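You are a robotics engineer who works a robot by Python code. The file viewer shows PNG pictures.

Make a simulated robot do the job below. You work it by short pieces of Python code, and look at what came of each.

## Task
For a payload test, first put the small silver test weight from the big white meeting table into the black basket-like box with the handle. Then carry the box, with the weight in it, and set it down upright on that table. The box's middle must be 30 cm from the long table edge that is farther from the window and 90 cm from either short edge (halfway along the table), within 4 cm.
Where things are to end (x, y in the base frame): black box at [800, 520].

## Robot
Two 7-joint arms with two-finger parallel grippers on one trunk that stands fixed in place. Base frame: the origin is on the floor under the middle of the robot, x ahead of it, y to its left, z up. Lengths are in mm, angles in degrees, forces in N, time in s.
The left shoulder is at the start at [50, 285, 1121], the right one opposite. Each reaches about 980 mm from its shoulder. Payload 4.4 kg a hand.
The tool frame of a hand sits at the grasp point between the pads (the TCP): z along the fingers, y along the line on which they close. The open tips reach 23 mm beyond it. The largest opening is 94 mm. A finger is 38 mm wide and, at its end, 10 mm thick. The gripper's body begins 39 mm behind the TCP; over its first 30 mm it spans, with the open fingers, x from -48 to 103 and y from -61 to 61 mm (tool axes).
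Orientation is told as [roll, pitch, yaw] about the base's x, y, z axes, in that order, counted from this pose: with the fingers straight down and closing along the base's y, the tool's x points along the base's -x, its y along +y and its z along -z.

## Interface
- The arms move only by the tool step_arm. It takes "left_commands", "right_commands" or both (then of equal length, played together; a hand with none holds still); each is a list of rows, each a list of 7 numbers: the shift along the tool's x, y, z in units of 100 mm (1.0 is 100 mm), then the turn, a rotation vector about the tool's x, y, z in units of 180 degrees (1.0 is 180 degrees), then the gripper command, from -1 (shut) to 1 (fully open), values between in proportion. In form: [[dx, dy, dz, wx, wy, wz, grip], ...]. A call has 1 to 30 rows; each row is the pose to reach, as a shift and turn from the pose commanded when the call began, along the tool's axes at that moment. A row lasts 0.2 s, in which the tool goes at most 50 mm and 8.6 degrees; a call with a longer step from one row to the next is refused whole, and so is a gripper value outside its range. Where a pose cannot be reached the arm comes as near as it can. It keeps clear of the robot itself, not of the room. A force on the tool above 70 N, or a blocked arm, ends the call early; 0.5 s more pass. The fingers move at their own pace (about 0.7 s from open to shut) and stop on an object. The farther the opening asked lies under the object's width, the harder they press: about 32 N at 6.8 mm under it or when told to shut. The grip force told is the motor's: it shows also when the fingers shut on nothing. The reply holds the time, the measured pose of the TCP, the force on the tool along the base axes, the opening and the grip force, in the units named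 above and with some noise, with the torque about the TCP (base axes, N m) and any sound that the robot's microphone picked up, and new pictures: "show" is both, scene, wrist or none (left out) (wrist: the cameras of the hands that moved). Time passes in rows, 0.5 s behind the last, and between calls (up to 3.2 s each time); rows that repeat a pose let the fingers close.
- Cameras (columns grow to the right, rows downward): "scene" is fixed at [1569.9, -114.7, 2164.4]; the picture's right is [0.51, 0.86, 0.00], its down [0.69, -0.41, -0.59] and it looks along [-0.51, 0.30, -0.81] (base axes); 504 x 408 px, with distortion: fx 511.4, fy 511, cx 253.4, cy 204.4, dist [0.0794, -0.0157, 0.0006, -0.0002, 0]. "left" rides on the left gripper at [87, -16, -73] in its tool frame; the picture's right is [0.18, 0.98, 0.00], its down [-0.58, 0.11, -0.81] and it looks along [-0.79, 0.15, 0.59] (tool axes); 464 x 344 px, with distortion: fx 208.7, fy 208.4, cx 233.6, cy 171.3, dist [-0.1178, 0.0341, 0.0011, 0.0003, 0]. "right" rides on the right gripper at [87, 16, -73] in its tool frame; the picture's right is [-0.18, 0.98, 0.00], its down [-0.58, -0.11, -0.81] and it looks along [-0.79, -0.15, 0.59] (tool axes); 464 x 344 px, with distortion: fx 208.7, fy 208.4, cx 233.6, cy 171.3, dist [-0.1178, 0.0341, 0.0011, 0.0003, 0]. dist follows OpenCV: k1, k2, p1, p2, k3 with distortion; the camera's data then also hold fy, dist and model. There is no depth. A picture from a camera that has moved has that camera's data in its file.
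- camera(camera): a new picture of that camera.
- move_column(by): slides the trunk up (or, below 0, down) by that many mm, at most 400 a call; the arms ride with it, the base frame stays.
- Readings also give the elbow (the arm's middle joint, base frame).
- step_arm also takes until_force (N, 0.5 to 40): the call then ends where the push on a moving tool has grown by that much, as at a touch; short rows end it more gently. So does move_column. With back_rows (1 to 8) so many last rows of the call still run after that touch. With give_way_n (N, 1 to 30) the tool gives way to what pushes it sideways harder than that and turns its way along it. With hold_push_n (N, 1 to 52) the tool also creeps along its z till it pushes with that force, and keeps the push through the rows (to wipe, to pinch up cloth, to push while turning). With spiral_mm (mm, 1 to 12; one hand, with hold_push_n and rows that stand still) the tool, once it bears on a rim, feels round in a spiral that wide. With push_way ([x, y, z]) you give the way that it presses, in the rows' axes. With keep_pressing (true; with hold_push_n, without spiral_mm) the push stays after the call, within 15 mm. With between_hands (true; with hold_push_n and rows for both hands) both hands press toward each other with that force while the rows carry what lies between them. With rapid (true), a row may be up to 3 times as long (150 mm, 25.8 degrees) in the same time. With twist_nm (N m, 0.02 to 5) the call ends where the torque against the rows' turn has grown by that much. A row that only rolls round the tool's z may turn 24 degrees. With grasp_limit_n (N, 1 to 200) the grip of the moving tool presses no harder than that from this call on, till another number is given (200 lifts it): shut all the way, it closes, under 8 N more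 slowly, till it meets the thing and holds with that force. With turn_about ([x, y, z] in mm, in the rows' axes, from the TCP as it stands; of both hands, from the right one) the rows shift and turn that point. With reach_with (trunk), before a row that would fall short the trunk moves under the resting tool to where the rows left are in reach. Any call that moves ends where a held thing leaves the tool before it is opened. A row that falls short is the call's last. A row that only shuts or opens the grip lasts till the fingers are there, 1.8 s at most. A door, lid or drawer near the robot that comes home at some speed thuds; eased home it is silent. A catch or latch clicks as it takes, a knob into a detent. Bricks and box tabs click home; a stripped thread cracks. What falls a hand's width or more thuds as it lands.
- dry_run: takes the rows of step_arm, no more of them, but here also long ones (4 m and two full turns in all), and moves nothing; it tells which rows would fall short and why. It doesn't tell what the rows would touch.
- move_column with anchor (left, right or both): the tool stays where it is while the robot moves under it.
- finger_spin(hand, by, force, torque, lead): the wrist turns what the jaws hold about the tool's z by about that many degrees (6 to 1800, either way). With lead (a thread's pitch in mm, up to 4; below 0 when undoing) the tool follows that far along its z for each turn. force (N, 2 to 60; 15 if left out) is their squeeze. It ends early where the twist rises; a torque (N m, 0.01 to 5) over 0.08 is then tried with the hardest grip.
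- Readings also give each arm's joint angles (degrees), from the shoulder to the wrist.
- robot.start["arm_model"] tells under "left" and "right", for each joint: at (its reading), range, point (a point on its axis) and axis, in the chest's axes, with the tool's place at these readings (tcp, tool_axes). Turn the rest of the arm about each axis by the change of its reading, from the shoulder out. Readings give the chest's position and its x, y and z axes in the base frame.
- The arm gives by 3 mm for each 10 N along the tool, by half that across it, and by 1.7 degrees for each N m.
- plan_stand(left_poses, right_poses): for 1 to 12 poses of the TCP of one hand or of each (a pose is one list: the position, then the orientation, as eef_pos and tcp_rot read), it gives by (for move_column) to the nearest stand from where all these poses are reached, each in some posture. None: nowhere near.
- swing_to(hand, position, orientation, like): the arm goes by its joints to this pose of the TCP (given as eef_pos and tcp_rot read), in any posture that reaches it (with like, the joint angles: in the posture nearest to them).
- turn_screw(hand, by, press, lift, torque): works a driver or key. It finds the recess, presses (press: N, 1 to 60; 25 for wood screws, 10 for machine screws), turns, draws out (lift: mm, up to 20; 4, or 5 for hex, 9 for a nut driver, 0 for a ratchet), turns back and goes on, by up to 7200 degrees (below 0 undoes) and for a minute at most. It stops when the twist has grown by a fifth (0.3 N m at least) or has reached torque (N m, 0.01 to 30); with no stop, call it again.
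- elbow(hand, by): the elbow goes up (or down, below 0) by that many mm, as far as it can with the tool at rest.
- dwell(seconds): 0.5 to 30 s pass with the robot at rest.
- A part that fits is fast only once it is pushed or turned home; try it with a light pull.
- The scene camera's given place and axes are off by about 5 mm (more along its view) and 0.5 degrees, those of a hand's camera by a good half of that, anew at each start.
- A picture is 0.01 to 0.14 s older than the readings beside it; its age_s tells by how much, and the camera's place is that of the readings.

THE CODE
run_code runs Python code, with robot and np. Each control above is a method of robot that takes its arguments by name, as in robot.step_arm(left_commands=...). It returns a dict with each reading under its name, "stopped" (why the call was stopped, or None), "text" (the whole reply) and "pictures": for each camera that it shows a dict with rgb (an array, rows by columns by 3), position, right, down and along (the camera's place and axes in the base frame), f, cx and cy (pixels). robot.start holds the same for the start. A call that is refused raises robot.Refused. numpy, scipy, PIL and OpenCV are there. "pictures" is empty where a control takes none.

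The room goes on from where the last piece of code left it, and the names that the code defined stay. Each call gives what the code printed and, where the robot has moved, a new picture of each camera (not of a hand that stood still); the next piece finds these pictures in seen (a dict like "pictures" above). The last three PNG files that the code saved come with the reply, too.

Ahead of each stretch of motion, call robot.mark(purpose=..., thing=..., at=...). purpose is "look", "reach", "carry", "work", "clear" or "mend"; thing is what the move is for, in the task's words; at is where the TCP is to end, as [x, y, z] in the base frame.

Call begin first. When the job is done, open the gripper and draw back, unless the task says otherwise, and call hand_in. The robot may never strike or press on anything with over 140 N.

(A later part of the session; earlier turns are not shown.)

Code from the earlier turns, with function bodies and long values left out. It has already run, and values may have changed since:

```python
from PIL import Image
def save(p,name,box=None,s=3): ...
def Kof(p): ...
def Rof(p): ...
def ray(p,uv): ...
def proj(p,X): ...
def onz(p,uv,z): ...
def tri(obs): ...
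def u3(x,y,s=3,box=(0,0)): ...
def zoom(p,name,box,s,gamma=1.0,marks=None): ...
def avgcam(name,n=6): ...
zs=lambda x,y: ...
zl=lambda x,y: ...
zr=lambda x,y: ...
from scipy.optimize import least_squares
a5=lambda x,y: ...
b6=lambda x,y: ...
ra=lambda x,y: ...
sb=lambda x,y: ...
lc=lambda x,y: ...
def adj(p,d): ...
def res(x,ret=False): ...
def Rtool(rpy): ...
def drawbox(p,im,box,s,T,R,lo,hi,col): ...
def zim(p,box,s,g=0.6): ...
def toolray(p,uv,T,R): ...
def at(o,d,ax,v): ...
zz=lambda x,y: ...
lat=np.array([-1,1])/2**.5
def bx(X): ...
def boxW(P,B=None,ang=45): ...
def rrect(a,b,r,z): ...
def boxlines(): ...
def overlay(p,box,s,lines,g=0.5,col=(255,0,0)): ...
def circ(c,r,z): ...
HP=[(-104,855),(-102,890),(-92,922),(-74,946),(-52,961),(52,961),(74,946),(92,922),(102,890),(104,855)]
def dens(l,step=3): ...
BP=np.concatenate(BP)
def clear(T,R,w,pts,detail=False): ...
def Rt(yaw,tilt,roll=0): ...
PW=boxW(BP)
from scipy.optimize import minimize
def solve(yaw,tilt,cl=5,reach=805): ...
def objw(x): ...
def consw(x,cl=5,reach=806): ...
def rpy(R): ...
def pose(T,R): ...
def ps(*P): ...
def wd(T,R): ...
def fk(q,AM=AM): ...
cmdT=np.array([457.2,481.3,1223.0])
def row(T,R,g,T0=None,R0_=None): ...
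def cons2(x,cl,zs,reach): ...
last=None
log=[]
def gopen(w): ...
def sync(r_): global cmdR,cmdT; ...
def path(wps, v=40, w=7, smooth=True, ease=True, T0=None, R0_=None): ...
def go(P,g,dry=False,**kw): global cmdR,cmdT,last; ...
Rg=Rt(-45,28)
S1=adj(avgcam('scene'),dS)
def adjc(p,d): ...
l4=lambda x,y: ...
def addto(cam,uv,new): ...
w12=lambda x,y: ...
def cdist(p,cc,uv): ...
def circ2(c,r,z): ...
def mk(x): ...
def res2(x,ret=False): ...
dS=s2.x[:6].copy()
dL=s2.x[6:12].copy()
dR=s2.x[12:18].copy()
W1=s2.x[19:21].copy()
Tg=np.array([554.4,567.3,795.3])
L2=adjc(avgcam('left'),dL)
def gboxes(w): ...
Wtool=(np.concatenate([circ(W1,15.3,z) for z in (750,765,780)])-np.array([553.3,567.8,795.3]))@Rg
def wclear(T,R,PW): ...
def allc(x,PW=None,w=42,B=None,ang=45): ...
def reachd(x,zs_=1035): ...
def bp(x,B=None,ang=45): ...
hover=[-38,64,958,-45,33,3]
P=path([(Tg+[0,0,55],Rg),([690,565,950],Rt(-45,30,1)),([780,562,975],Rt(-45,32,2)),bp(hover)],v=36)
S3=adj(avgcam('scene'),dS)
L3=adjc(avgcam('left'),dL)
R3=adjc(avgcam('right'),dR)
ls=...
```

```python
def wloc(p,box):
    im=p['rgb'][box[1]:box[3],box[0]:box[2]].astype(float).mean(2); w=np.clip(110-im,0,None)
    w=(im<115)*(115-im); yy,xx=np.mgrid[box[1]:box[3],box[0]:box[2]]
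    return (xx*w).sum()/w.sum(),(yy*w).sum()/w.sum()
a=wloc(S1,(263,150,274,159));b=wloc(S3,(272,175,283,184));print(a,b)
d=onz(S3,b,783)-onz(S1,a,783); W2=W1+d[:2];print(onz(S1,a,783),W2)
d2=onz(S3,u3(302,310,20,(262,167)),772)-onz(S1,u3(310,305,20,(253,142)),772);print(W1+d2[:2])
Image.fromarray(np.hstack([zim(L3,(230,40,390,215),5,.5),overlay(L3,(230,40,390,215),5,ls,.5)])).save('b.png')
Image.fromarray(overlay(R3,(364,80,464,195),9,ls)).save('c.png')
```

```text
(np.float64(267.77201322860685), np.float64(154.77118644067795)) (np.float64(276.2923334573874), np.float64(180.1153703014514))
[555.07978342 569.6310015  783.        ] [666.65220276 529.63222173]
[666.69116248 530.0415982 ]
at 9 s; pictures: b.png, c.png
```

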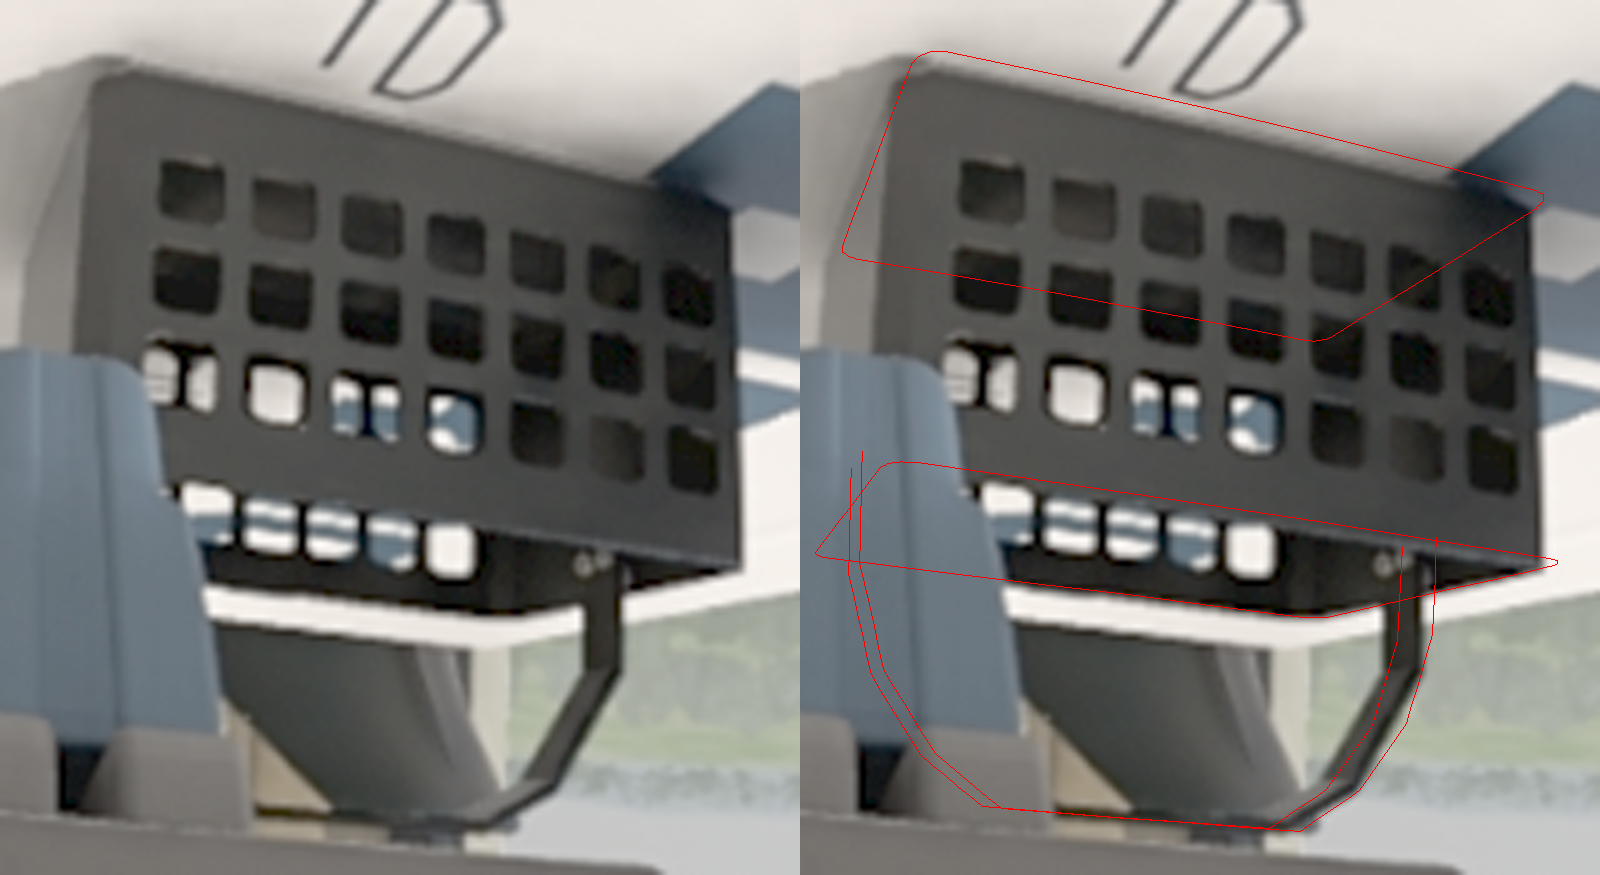

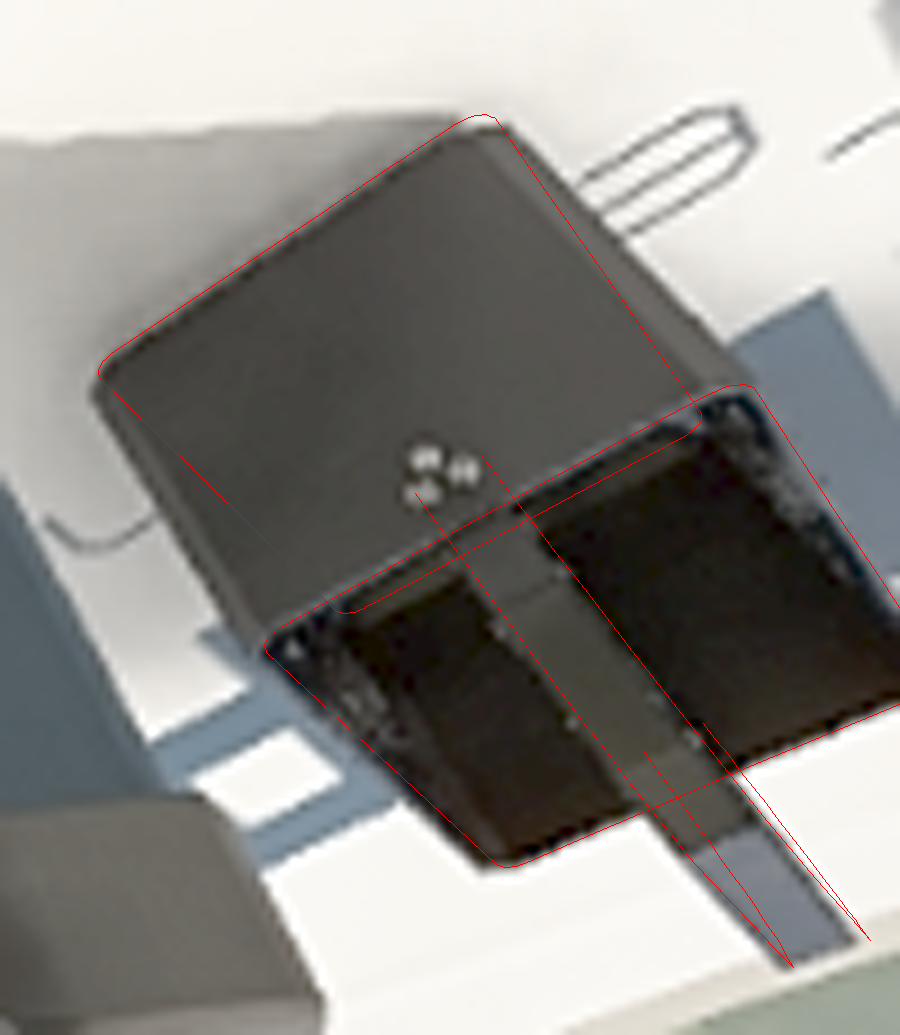

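```python
W2=np.array([666.7,529.8]);Rg=Rt(-45,30); Tg=np.r_[W2+1.0*lat,783.5]; Tpre=Tg-70*Rg[:,2]
robot.mark(purpose='mend',thing='small silver test weight',at=[float(v) for v in Tg])
P=path([(Tpre,Rg)],v=28)
print([round(clear(T,R,66,PW)) for T,R in P])
go(P,gopen(64))
L4=adjc(avgcam('left'),dL)
ls=[circ(W2,15.3,750),circ(W2,15.3,779.6),circ(W2,11.5,791)]
Image.fromarray(np.hstack([zim(L4,(200,10,280,110),10,1),overlay(L4,(200,10,280,110),10,ls,1)])).save('a.png')
```

```text
[120, 117, 118, 122, 125, 127]
stopped None pos [640.5, 555.7, 843.5] want [641.2 555.3 844.1] rot [0.2, -29.8, -44.8] [  0. -30. -45.] F [0.9, 0.4, 0.0] tq [-0.03, 0.0, -0.01] open 64.3 0.1 q [98.2, 72.6, -107.2, 85.8, 111.6, -56.2, -39.0] elbow [191.0, 677.7, 1046.4]
["left joints allow a turn about the tool's z of: [130.0, -210.0]"]
at 11 s; pictures: scene, left, a.png
```

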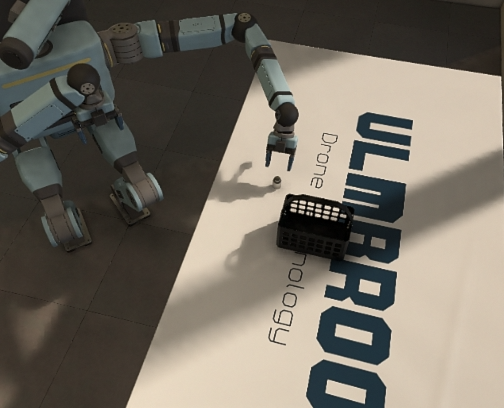

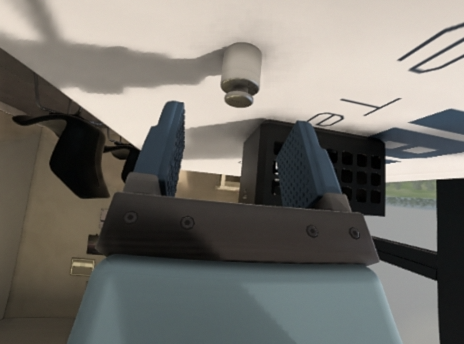

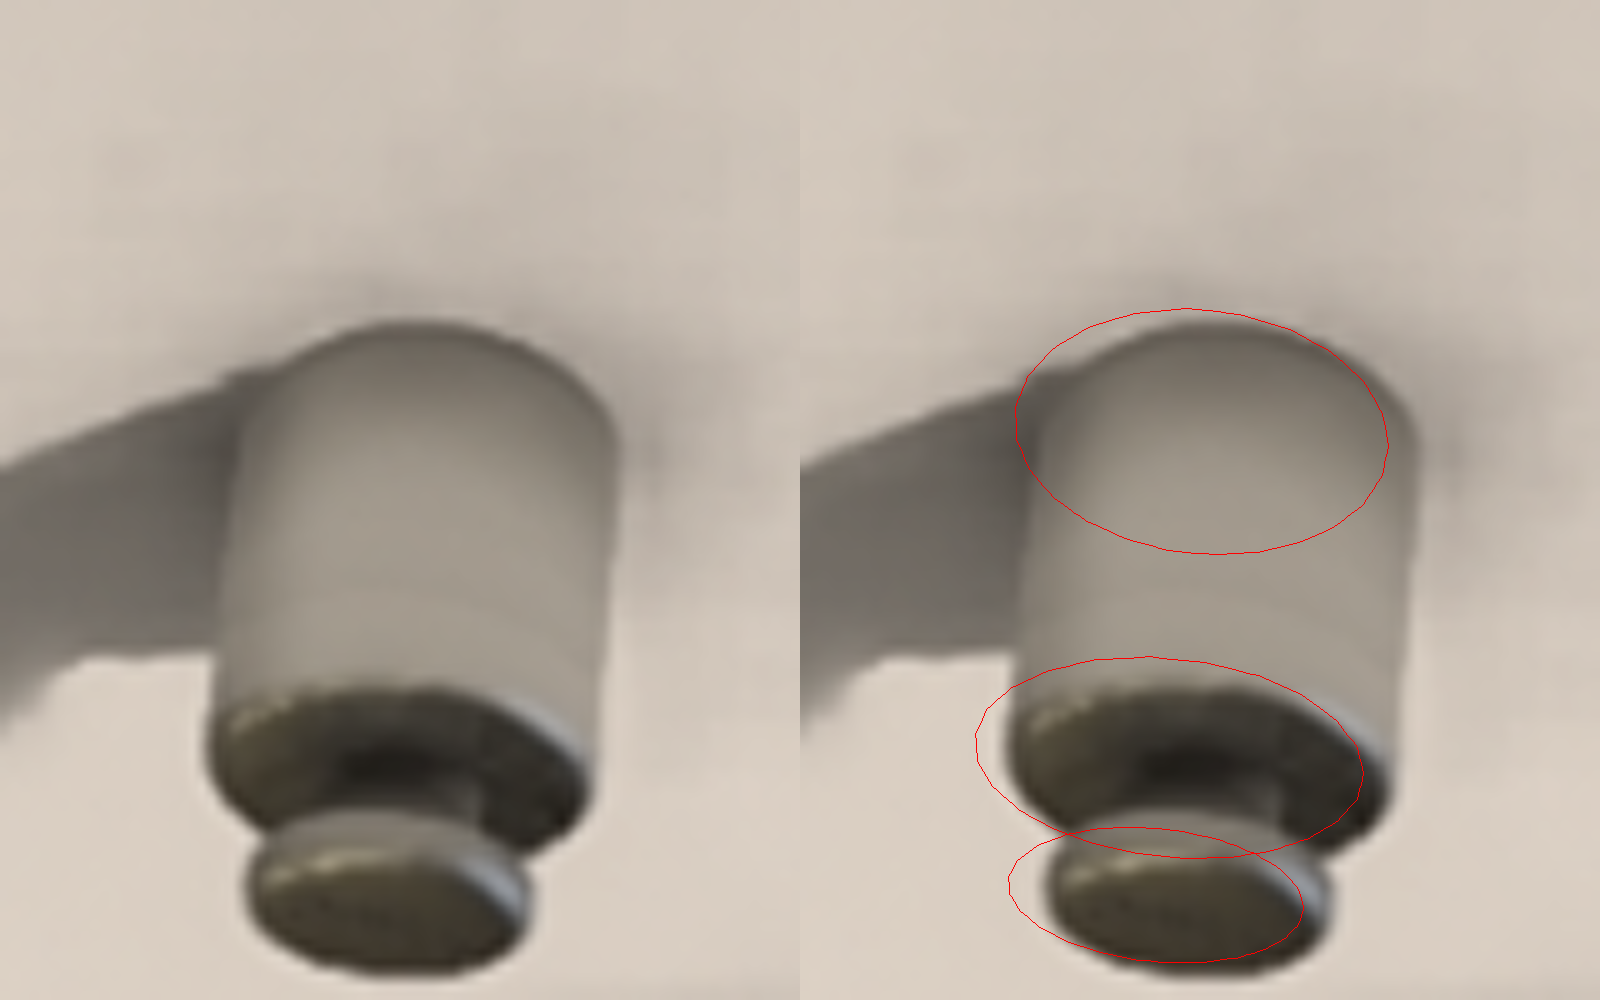

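```python
w10=lambda x,y:np.array(u3(x,y,10,(200,10)))
bpts=[w10(*a) for a in [(300,357),(360,327),(420,318),(500,335),(570,378),(615,435)]]
tpts=[w10(*a) for a in [(205,750),(240,700),(400,672),(520,700),(596,790)]]
kpts=[w10(*a) for a in [(243,885),(290,950),(410,980),(500,955),(533,905)]]
o=least_squares(lambda W:[cdist(L4,circ2(W,15.3,750.3),u_) for u_ in bpts]+[cdist(L4,circ2(W,15.3,779.6),u_) for u_ in tpts]+[cdist(L4,circ2(W,11.5,791),u_) for u_ in kpts],W2)
print(o.x,o.fun.round(1)); W2=o.x
Tg=np.r_[W2+1.5*lat,783.5]
robot.mark(purpose='mend',thing='small silver test weight',at=[float(v) for v in Tg])
P=path([(Tg,Rg)],v=20)
go(P+[P[-1]]*3,[gopen(64)]*(len(P)-2)+[gopen(56),gopen(48),gopen(44),-1,-1])
L5=adjc(avgcam('left'),dL)
ls=[circ(W2,15.3,750),circ(W2,15.3,779.6),circ(W2,11.5,791)]
Image.fromarray(np.hstack([zim(L5,(180,60,310,210),6,.8),overlay(L5,(180,60,310,210),6,ls,.8)])).save('a.png')
```

```text
[669.0971324  531.18839987] [-0.3  0.4  0.7  0.3 -0.3  0.1  0.3  0.1 -0.3 -0.1  0.3 -0.1  0.4  0.9 -0.   0. ]
stopped None pos [666.9, 533.8, 783.9] want [668.  532.2 783.5] rot [0.1, -29.8, -44.8] [  0. -30. -45.] F [-0.2, -1.4, 0.6] tq [0.0, 0.04, 0.01] open 29.6 31.9 q [91.3, 67.3, -106.9, 81.8, 112.1, -49.9, -40.1] elbow [230.5, 663.7, 1030.1]
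["left joints allow a turn about the tool's z of: [130.0, -220.0]"]
at 14 s; pictures: scene, left, a.png
```

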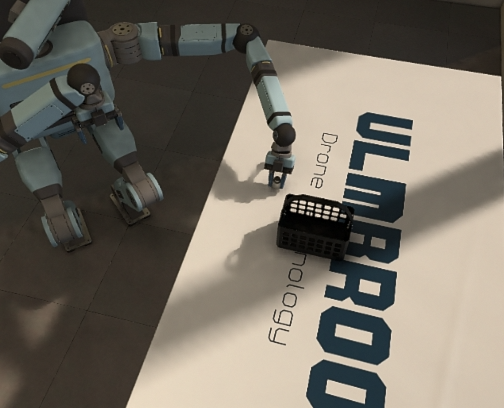

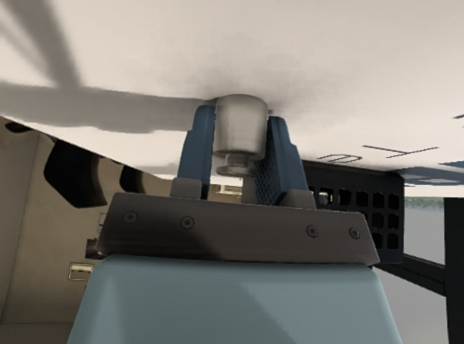

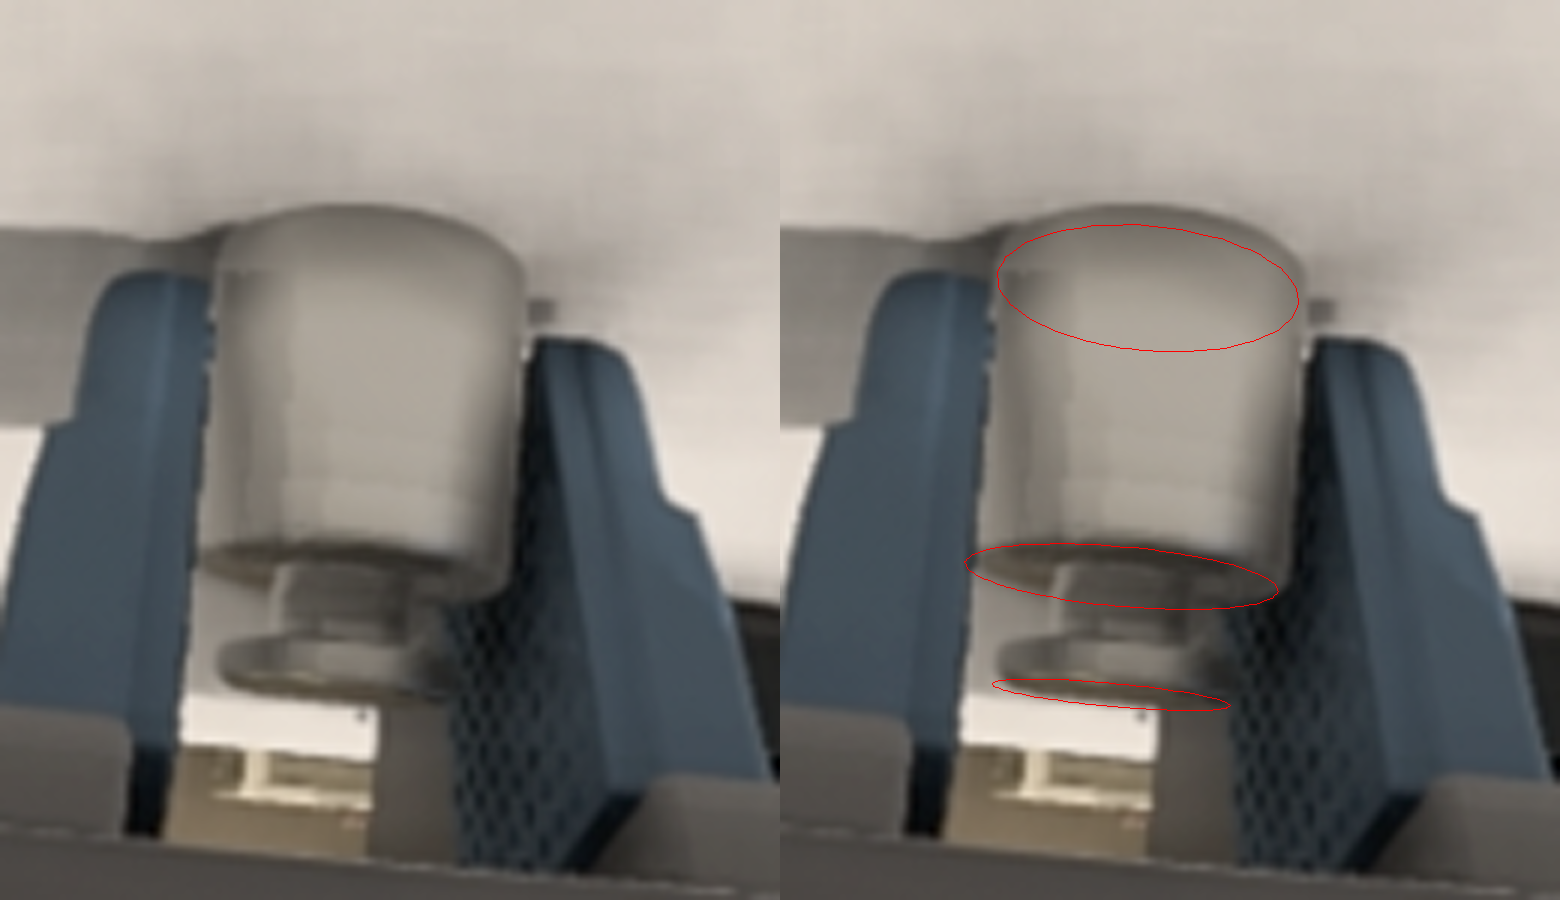

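```python
robot.mark(purpose='carry',thing='small silver test weight',at=[float(v) for v in bp([-38,8,850,-45,31,6])[0]])
P=path([(Tg+[0,0,30],Rg)],v=14)
go(P+[P[-1]]*3,-1); print(last['left_mean force'])
L6=adjc(avgcam('left'),dL)
Image.fromarray(np.hstack([zim(L5,(190,80,290,190),8,.8),zim(L6,(190,80,290,190),8,.8)])).save('a.png')
```

```text
stopped None pos [666.8, 535.8, 813.7] want [668.  532.2 813.5] rot [0.1, -29.8, -44.8] [  0. -30. -45.] F [0.1, 0.5, -2.6] tq [-0.05, -0.01, 0.0] open 29.6 32.3 q [93.1, 67.9, -105.8, 82.3, 111.6, -52.6, -39.0] elbow [223.7, 666.4, 1039.1]
["left joints allow a turn about the tool's z of: [130.0, -220.0]"]
[0.24, -0.07, -1.82]
at 15 s; pictures: scene, left, a.png
```

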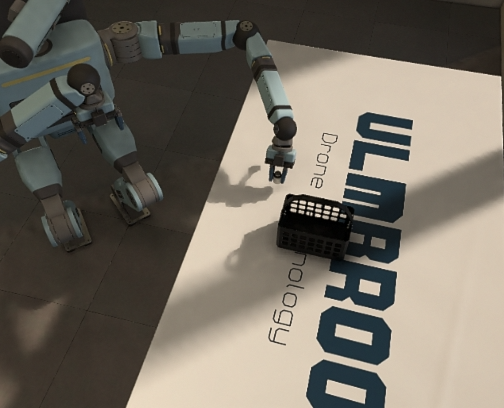

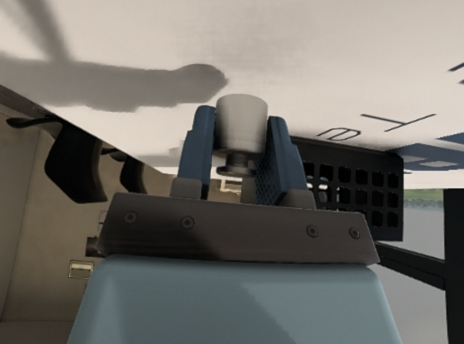

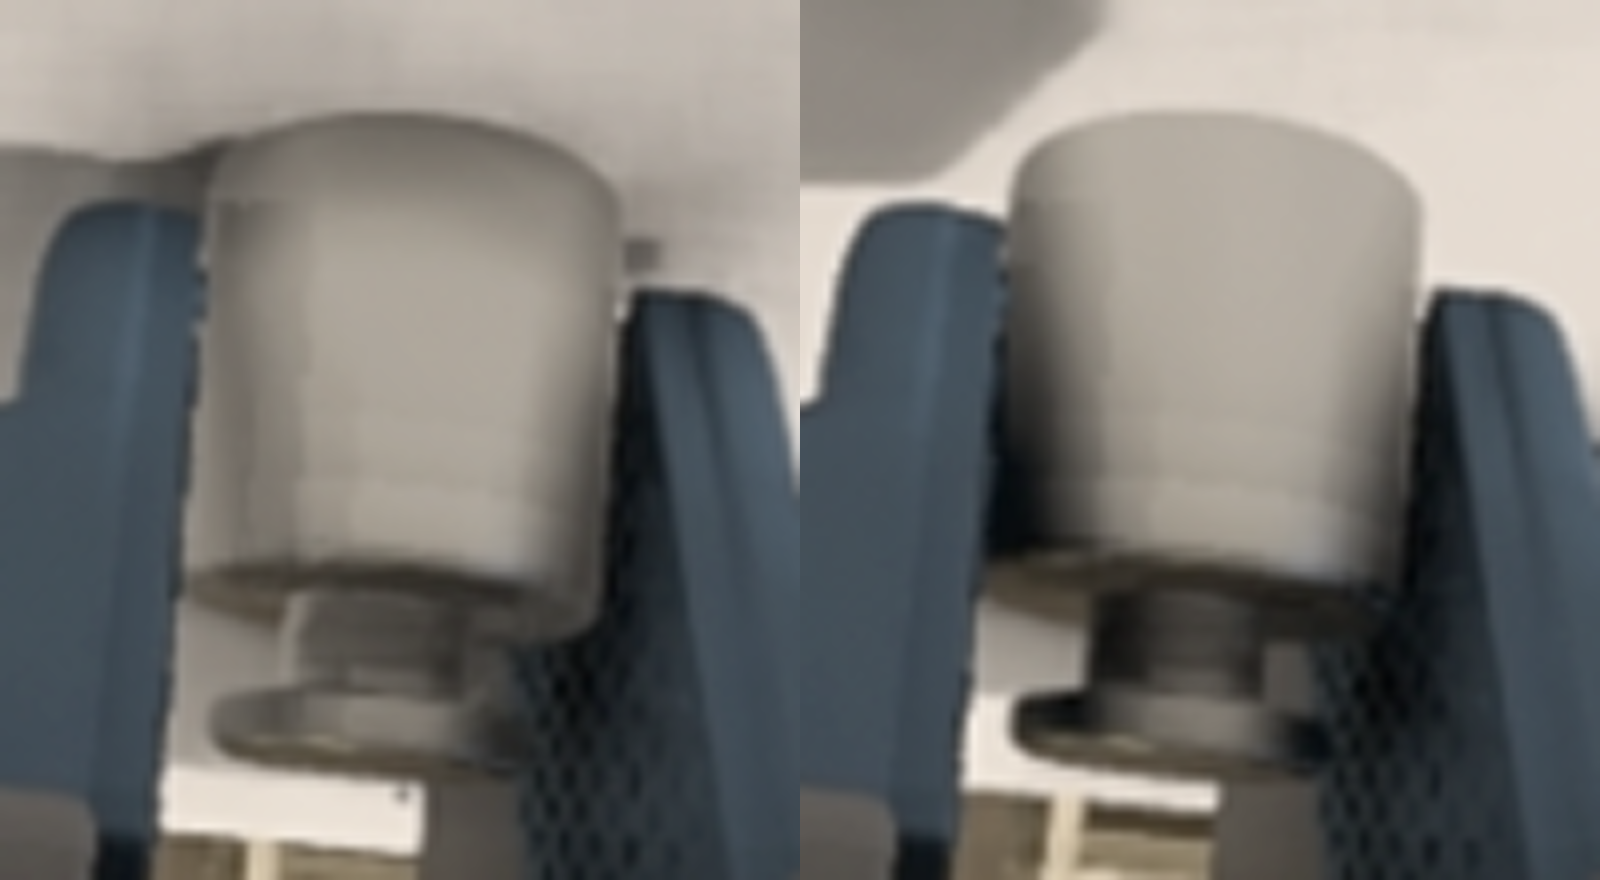

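```python
Wtool=(np.concatenate([circ(W2,15.3,z) for z in (750,765,780)])-np.array([667.2,533.5,783.7]))@Rg
hover=[-42,62,950,-45,33,3]
P=path([([685,540,880],Rg),([760,550,950],Rt(-45,32,2)),bp(hover)],v=26)
print([round(min(clear(T,R,30,PW),wclear(T,R,PW))) for T,R in P])
go(P,-1,dry=True)
go(P,-1)
L7=adjc(avgcam('left'),dL);S7=adj(avgcam('scene'),dS);R7=adjc(avgcam('right'),dR)
ls=[boxW(l) for l in [rrect(107,63,8,874),rrect(107,63,8,757),np.array([[s,9,z] for s,z in HP]),np.array([[s,-9,z] for s,z in HP])]]
Image.fromarray(zim(L7,(100,0,464,240),4,.5)).save('a.png')
Image.fromarray(overlay(L7,(100,0,464,240),4,ls,.5)).save('b.png')
```

```text
[98, 93, 89, 80, 71, 67, 62, 57, 48, 43, 30, 25]
dry: 12 every row is in reach
stopped None pos [838.4, 539.8, 949.0] want [838.  535.6 950. ] rot [2.7, -32.7, -45.0] [  3. -33. -45.] F [-0.9, -1.0, -2.9] tq [0.01, 0.01, 0.01] open 29.6 32.3 q [96.5, 42.2, -97.2, 39.1, 118.7, -68.6, -51.5] elbow [376.9, 551.8, 1068.9]
["left joints allow a turn about the tool's z of: [120.0, -230.0]"]
at 19 s; pictures: scene, left, a.png, b.png
```

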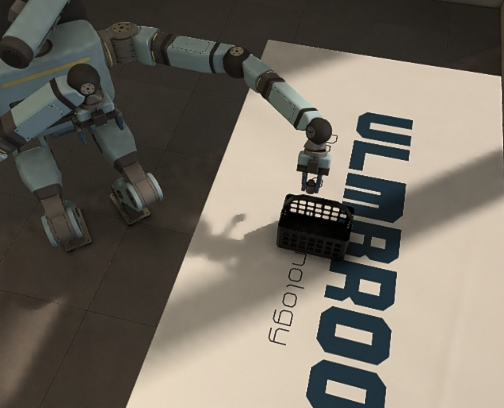

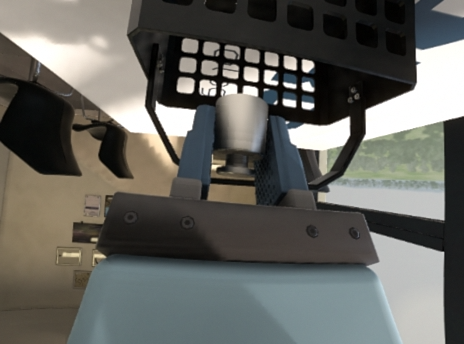

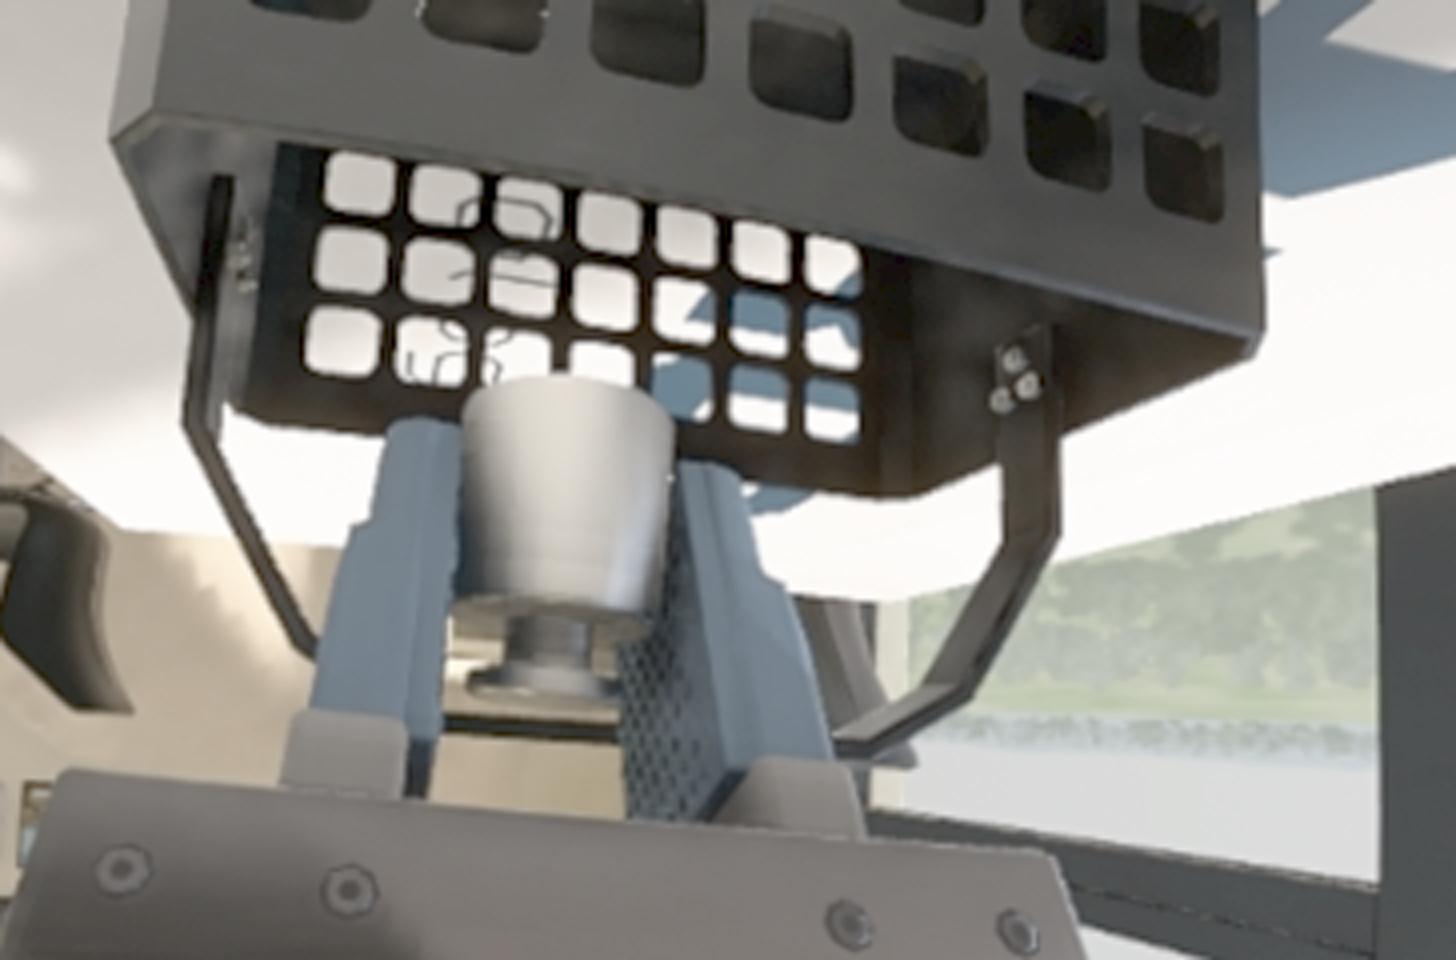

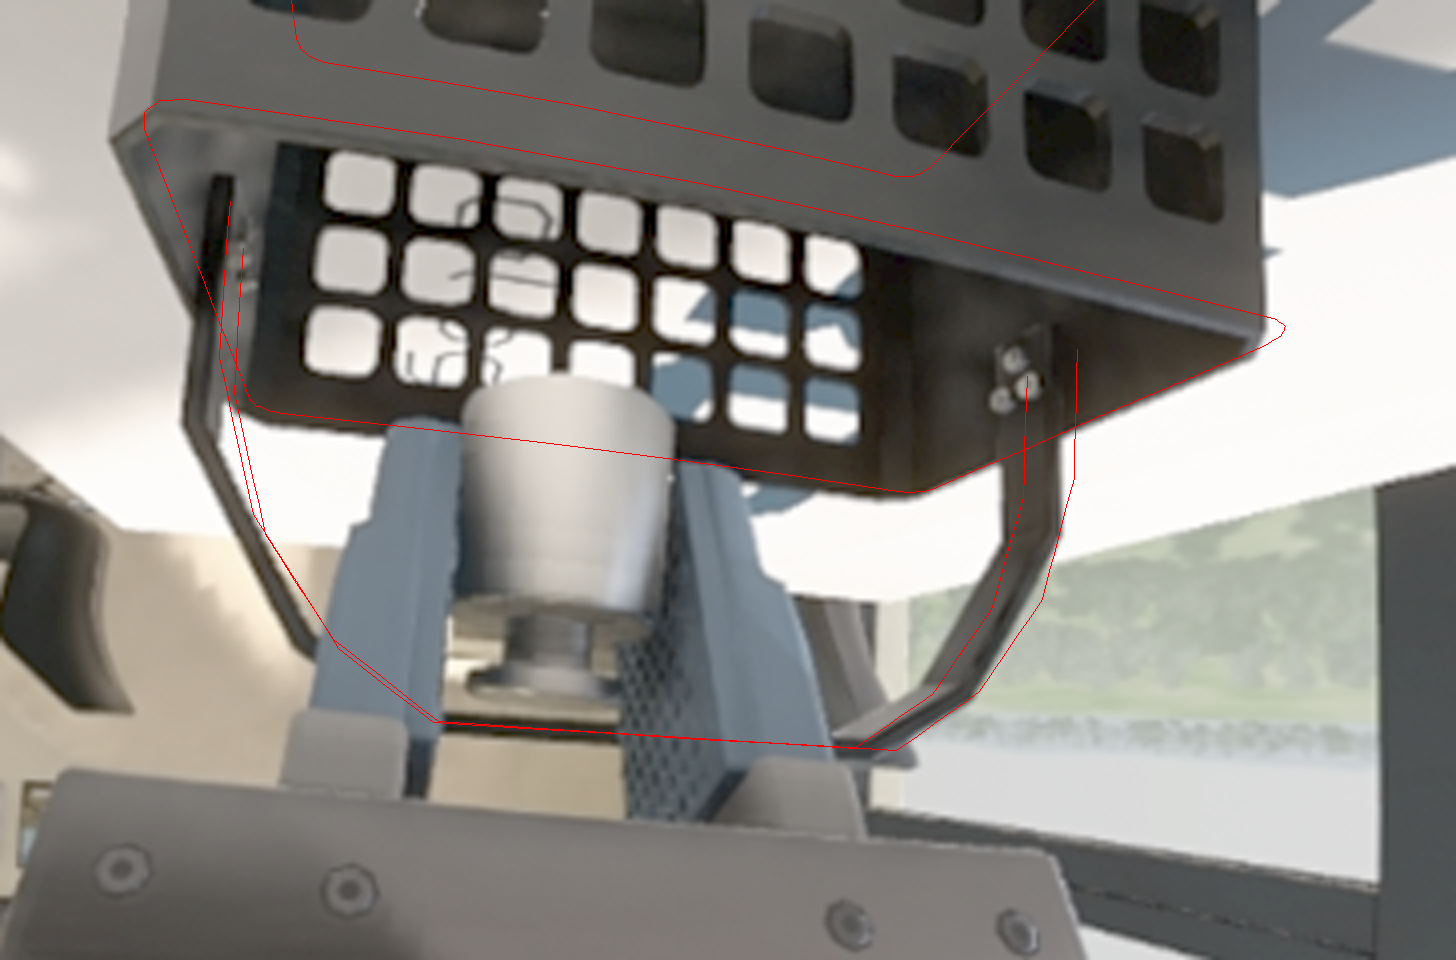

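```python
q7=lambda x,y:u3(x,y,4,(100,0)); q3=lambda x,y:u3(x,y,5,(230,40)); r9=lambda x,y:u3(x,y,9,(364,80))
names=['cx','cy','ang','a','b','c','zr','tw','hw','s1','z1','s2','z2','s3','z3']
def obsl(v):
    cx,cy,ang,a,b,c,zr,tw,hw,s1,z1,s2,z2,s3,z3=v
    O=[(0,(-(a-c),b,zr),q7(153,108)),(0,(-a,b-c,zr),q7(110,138)),(0,(a-c,b,zr),q7(1263,331)),(0,(a,b-c,zr),q7(1255,357)),(0,(-(a-c-.4*tw),b-tw,zr),q7(161,127)),
    (0,(a-c,-b,zr),q7(882,498)),(0,(a,-(b-c),zr),q7(915,494)),(0,(-(a-c),-b,zr),q7(263,422)),(0,(-a,-(b-c),zr),q7(230,407)),
    (0,(s1,hw,z1),q7(1062,535)),(0,(s2,hw,z2),q7(976,694)),(0,(s3,hw,z3),q7(866,757)),(0,(s1-3,-hw,z1-1),q7(1002,538)),(0,(-s1,hw,z1),q7(182,424)),(0,(-s2,hw,z2),q7(297,652)),
    (1,(a-c,b,zr),q3(742,565)),(1,(s1,hw,z1),q3(623,670)),(1,(s2,hw,z2),q3(555,790)),(1,(s3,hw,z3),q3(490,826)),(1,(a-c,-b,zr),q3(500,619)),
    (2,(-s3,-hw,z3),r9(688,855)),(2,(-s3,hw,z3),r9(760,826)),(2,(s3,-hw,z3),r9(787,970)),(2,(s3,hw,z3),r9(858,940)),(2,(-s1,-hw,z1),r9(490,608)),(2,(-s1,hw,z1),r9(560,572)),
    (3,(-s3,hw,z3),zs(478,538)),(3,(s3,hw,z3),zs(795,603)),(3,(-a+c/2,-b+c/2,zr),zs(258,810)),(3,(-a+c/2,b-c/2,zr),zs(340,535)),(3,(a-c/2,b-c/2,zr),zs(930,660)),(3,(a-c/2,-b+c/2,zr),zs(875,955))]
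    return O
VC=[L7,L3,R3,S3]
def res3(x):
    v=x[:15];Cs=[adjc(p,x[15+6*i:21+6*i]) for i,p in enumerate(VC)];r=[]
    for i,P_,uv in obsl(v): r+=list((proj(Cs[i],boxW(P_,v[:2],v[2]))[0]-uv)/.6)
    return np.r_[r,x[15:]/np.array([.7]*3+[.15]*3+[1]*3+[.2]*3+[2]*3+[.3]*3+[3]*3+[.2]*3)]
v0=[908,518,45,107,63,7,874,4,9,103,900,76,945,52,961]
s3_=least_squares(res3,np.r_[v0,np.zeros(24)],loss='soft_l1')
sd=np.sqrt(np.diag(np.linalg.inv(s3_.jac.T@s3_.jac)))
for n_,a_,b_ in zip(names,s3_.x,sd): print(n_,round(a_,1),round(b_,1))
print(s3_.x[15:].round(1)); print(s3_.fun[:64].round(1))
offs=np.array([np.array(l['left_eef_pos']) for l in log[-3:]]);print(offs,cmdT)
Image.fromarray(zim(R7,(340,60,464,200),9,.5)).save('a.png')
Image.fromarray(zim(S7,(265,110,365,270),8,.6)).save('b.png')
```

```text
cx 910.9 1.4
cy 517.6 1.0
ang 44.5 0.2
a 108.4 0.8
b 64.5 0.6
c 7.8 0.4
zr 876.5 1.1
tw 3.1 0.7
hw 8.4 0.5
s1 104.8 0.8
z1 903.9 1.0
s2 78.1 0.8
z2 947.9 1.2
s3 50.5 1.1
z3 963.3 1.0
[ 0.1 -0.3  0.2 -0.1  0.   0.2 -0.3  0.5 -0.4 -0.1 -0.1  0.   0.6  0.5  0.2  0.  -0.   0.2  0.2 -0.5 -0.2  0.   0.  -0.1]
[-1.3  0.3  0.1  0.  -0.1  0.2 -1.  -0.7  1.2 -0.9  0.6  0.4  1.   0.8 -0.2  0.2  0.4  1.2 -0.6 -1.  -1.9  1.7  1.6 -0.2  1.1  1.2  0.  -0.5 -0.3 -1.9  0.7
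 -1.   0.4 -0.1  0.5  0.3 -2.1  1.8 -2.5  0.1 -0.7 -0.  -0.2 -0.3 -0.3 -0.6 -0.2  0.2  1.2  0.3  0.8  0.5  0.4 -0.7 -1.5 -0.7  0.1  0.8 -0.5  0.3  0.3  0.7
  0.6 -0.3]
[[666.9 533.8 783.9]
 [666.8 535.8 813.7]
 [838.4 539.8 949. ]] [837.96089476 535.64213562 950.        ]
at 19 s; pictures: a.png, b.png
```

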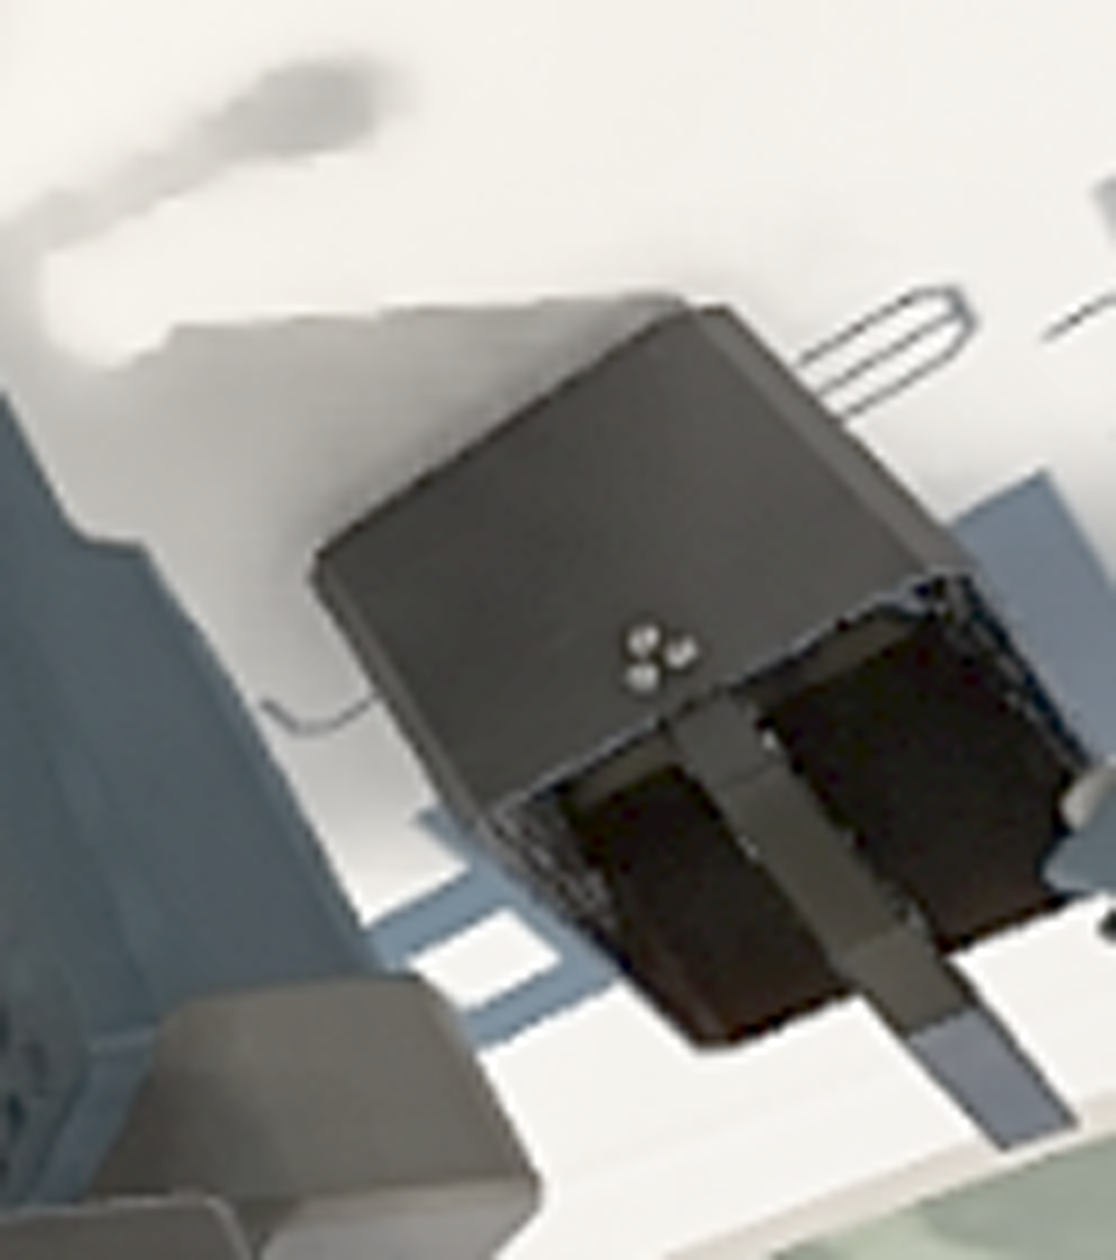

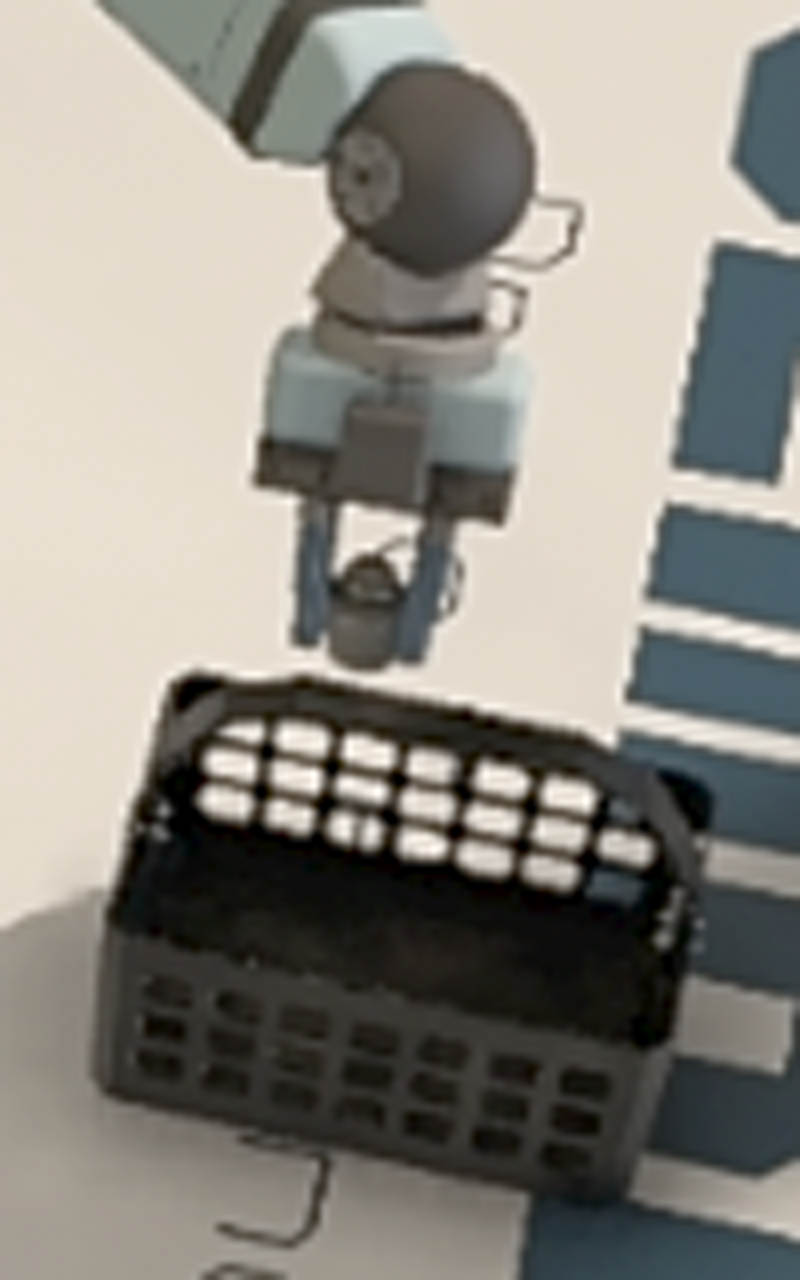

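```python
B0=s3_.x[:2].copy(); BA=44.5
def crect(a,b,c,z): return np.array([(a,b-c,z),(a-c,b,z),(-a+c,b,z),(-a,b-c,z),(-a,-b+c,z),(-a+c,-b,z),(a-c,-b,z),(a,-b+c,z),(a,b-c,z)])
HP=[(-104.8,852),(-104.8,904),(-78,948),(-50.5,963.3),(50.5,963.3),(78,948),(104.8,904),(104.8,852)]
HPi=[(-101,852),(-101,903),(-75.5,945),(-49.5,959.3),(49.5,959.3),(75.5,945),(101,903),(101,852)]
BP=[dens(crect(108.4,64.5,7.8,876.5),2),dens(crect(104.8,60.9,6,876.5),2)]+[dens(crect(104.8,60.9,6,z),5) for z in (865,850,835,820,805)]+[dens(crect(108.4,64.5,7.8,z),5) for z in (862,847,832)]
BP+=[dens([[s,t,z] for s,z in H],2) for t in (-8.7,8.7) for H in (HP,HPi)]
BP=np.concatenate(BP);PW=boxW(BP,B0,BA)
def bp(x,B=None,ang=BA): return (boxW(x[:3],B,ang)[0],Rt(x[3]+ang-45,x[4],x[5]))
def allc(x,w=42):
    T,R=bp(x); return np.r_[clear(T,R,w,PW,True),wclear(T,R,PW)]
def reachd(x,zs_=1035):
    T,R=bp(x); return np.linalg.norm(T-162*R[:,2]-[50,285,zs_])
for z in (842,846,850,855,865,880,900,920):
    f=lambda v:np.array([v[0],v[1],z,v[2],v[3],v[4]])
    o=minimize(lambda v:-v[5]+.05*abs(v[3]-30),[-38,12+(z-846)*.4,-45,28,6,3],constraints={'type':'ineq','fun':lambda v:np.r_[allc(f(v))-v[5],805-reachd(f(v))]},bounds=[(-45,-25),(-5,100),(-48,-40),(20,38),(0,8),(0,25)],method='SLSQP')
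    print(z,o.x.round(1),allc(f(o.x)).round(0),round(reachd(f(o.x))))
```

```text
842 [-38.4  13.  -44.2  23.9   6.8   3.3] [13. 16. 29. 32.  3.  3. 17.  5. 17. 26. 21. 32.] 805
846 [-35.6  12.1 -45.   25.7   7.3   4.8] [13. 17. 31. 33.  5.  5. 14.  8. 20. 26. 23. 35.] 805
850 [-31.6  10.2 -45.   28.2   8.    6.2] [14. 18. 32. 36.  6.  6. 12. 10. 24. 25. 23. 37.] 805
855 [-28.6   8.  -45.   31.6   8.    7.7] [15. 18. 34. 39.  8.  8.  8. 13. 30. 23. 24. 41.] 805
865 [-44.3  21.9 -45.   31.2   0.    8.4] [ 8.  8. 23. 23.  8. 18.  8. 29. 47. 40. 46. 27.] 805
880 [-25.2  23.6 -45.   38.    4.   12.6] [13. 13. 22. 23. 16. 26. 13. 43. 65. 41. 53. 26.] 805
900 [-40.2  34.8 -45.   38.    0.   16.1] [16. 16. 16. 16. 30. 39. 16. 62. 87. 60. 78. 17.] 797
920 [-25.   34.  -48.   38.    4.2  21.2] [24. 21. 28. 25. 29. 44. 26. 73. 99. 69. 92. 21.] 805
at 19 s; pictures: none, as the robot has not moved
```

```python
cmdT=np.array([838.0,539.3,949.4]);cmdR=Rtool([2.85,-32.8,-44.9])
fin=[-36,11,848.5,-45,27.5,6]; mid=[-35,24,878,-45,35,3.5]
print(allc(fin).round(1),reachd(fin))
robot.mark(purpose='carry',thing='small silver test weight',at=[float(v) for v in bp(fin)[0]])
P=path([bp([-36,41,913,-45,35,3]),bp(mid)],v=16)
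print([round(min(clear(T,R,30,PW),wclear(T,R,PW))) for T,R in P])
P2=path([bp([-36,14.5,861,-45,32,5]),bp(fin)],v=5,w=1.5,T0=bp(mid)[0],R0_=bp(mid)[1],ease=False)
print([round(min(clear(T,R,42,PW),wclear(T,R,PW)),1) for T,R in P2])
go(P+P2,-1,dry=True)
go(P,-1)
L8=adjc(avgcam('left'),dL);S8=adj(avgcam('scene'),dS);R8=adjc(avgcam('right'),dR)
def bl(B=None,ang=BA,dz=0): return [boxW(l+np.array([0,0,dz]),B,ang) for l in [crect(108.4,64.5,7.8,876.5),crect(104.8,60.9,6,876.5),np.array([[s,8.5,z] for s,z in HP]),np.array([[s,-8.5,z] for s,z in HP])]]
Image.fromarray(overlay(L8,(0,0,464,344),3,bl(),.5)).save('a.png')
Image.fromarray(zim(R8,(364,80,464,215),9,.5)).save('b.png')
```

```text
[13.4 16.7 32.5 34.2  5.3  5.5 11.4 10.  23.6 26.2 24.4 36.4] 806.3656717833984
[30, 27, 16, 9, 14, 8, 8, 9]
[np.float64(8.3), np.float64(7.6), np.float64(5.1), np.float64(4.9), np.float64(4.9), np.float64(5.1), np.float64(5.3)]
dry: 15 every row is in reach
stopped None pos [869.3, 509.2, 878.3] want [869.1 510.2 878. ] rot [3.4, -35.1, -45.7] [  3.5 -35.  -45.5] F [0.0, 0.1, -1.4] tq [0.0, 0.02, 0.0] open 29.6 31.7 q [89.4, 36.2, -94.8, 31.9, 121.0, -62.7, -56.4] elbow [401.6, 514.3, 1028.3]
["left joints allow a turn about the tool's z of: [110.0, -230.0]"]
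at 21 s; pictures: scene, left, a.png, b.png
```

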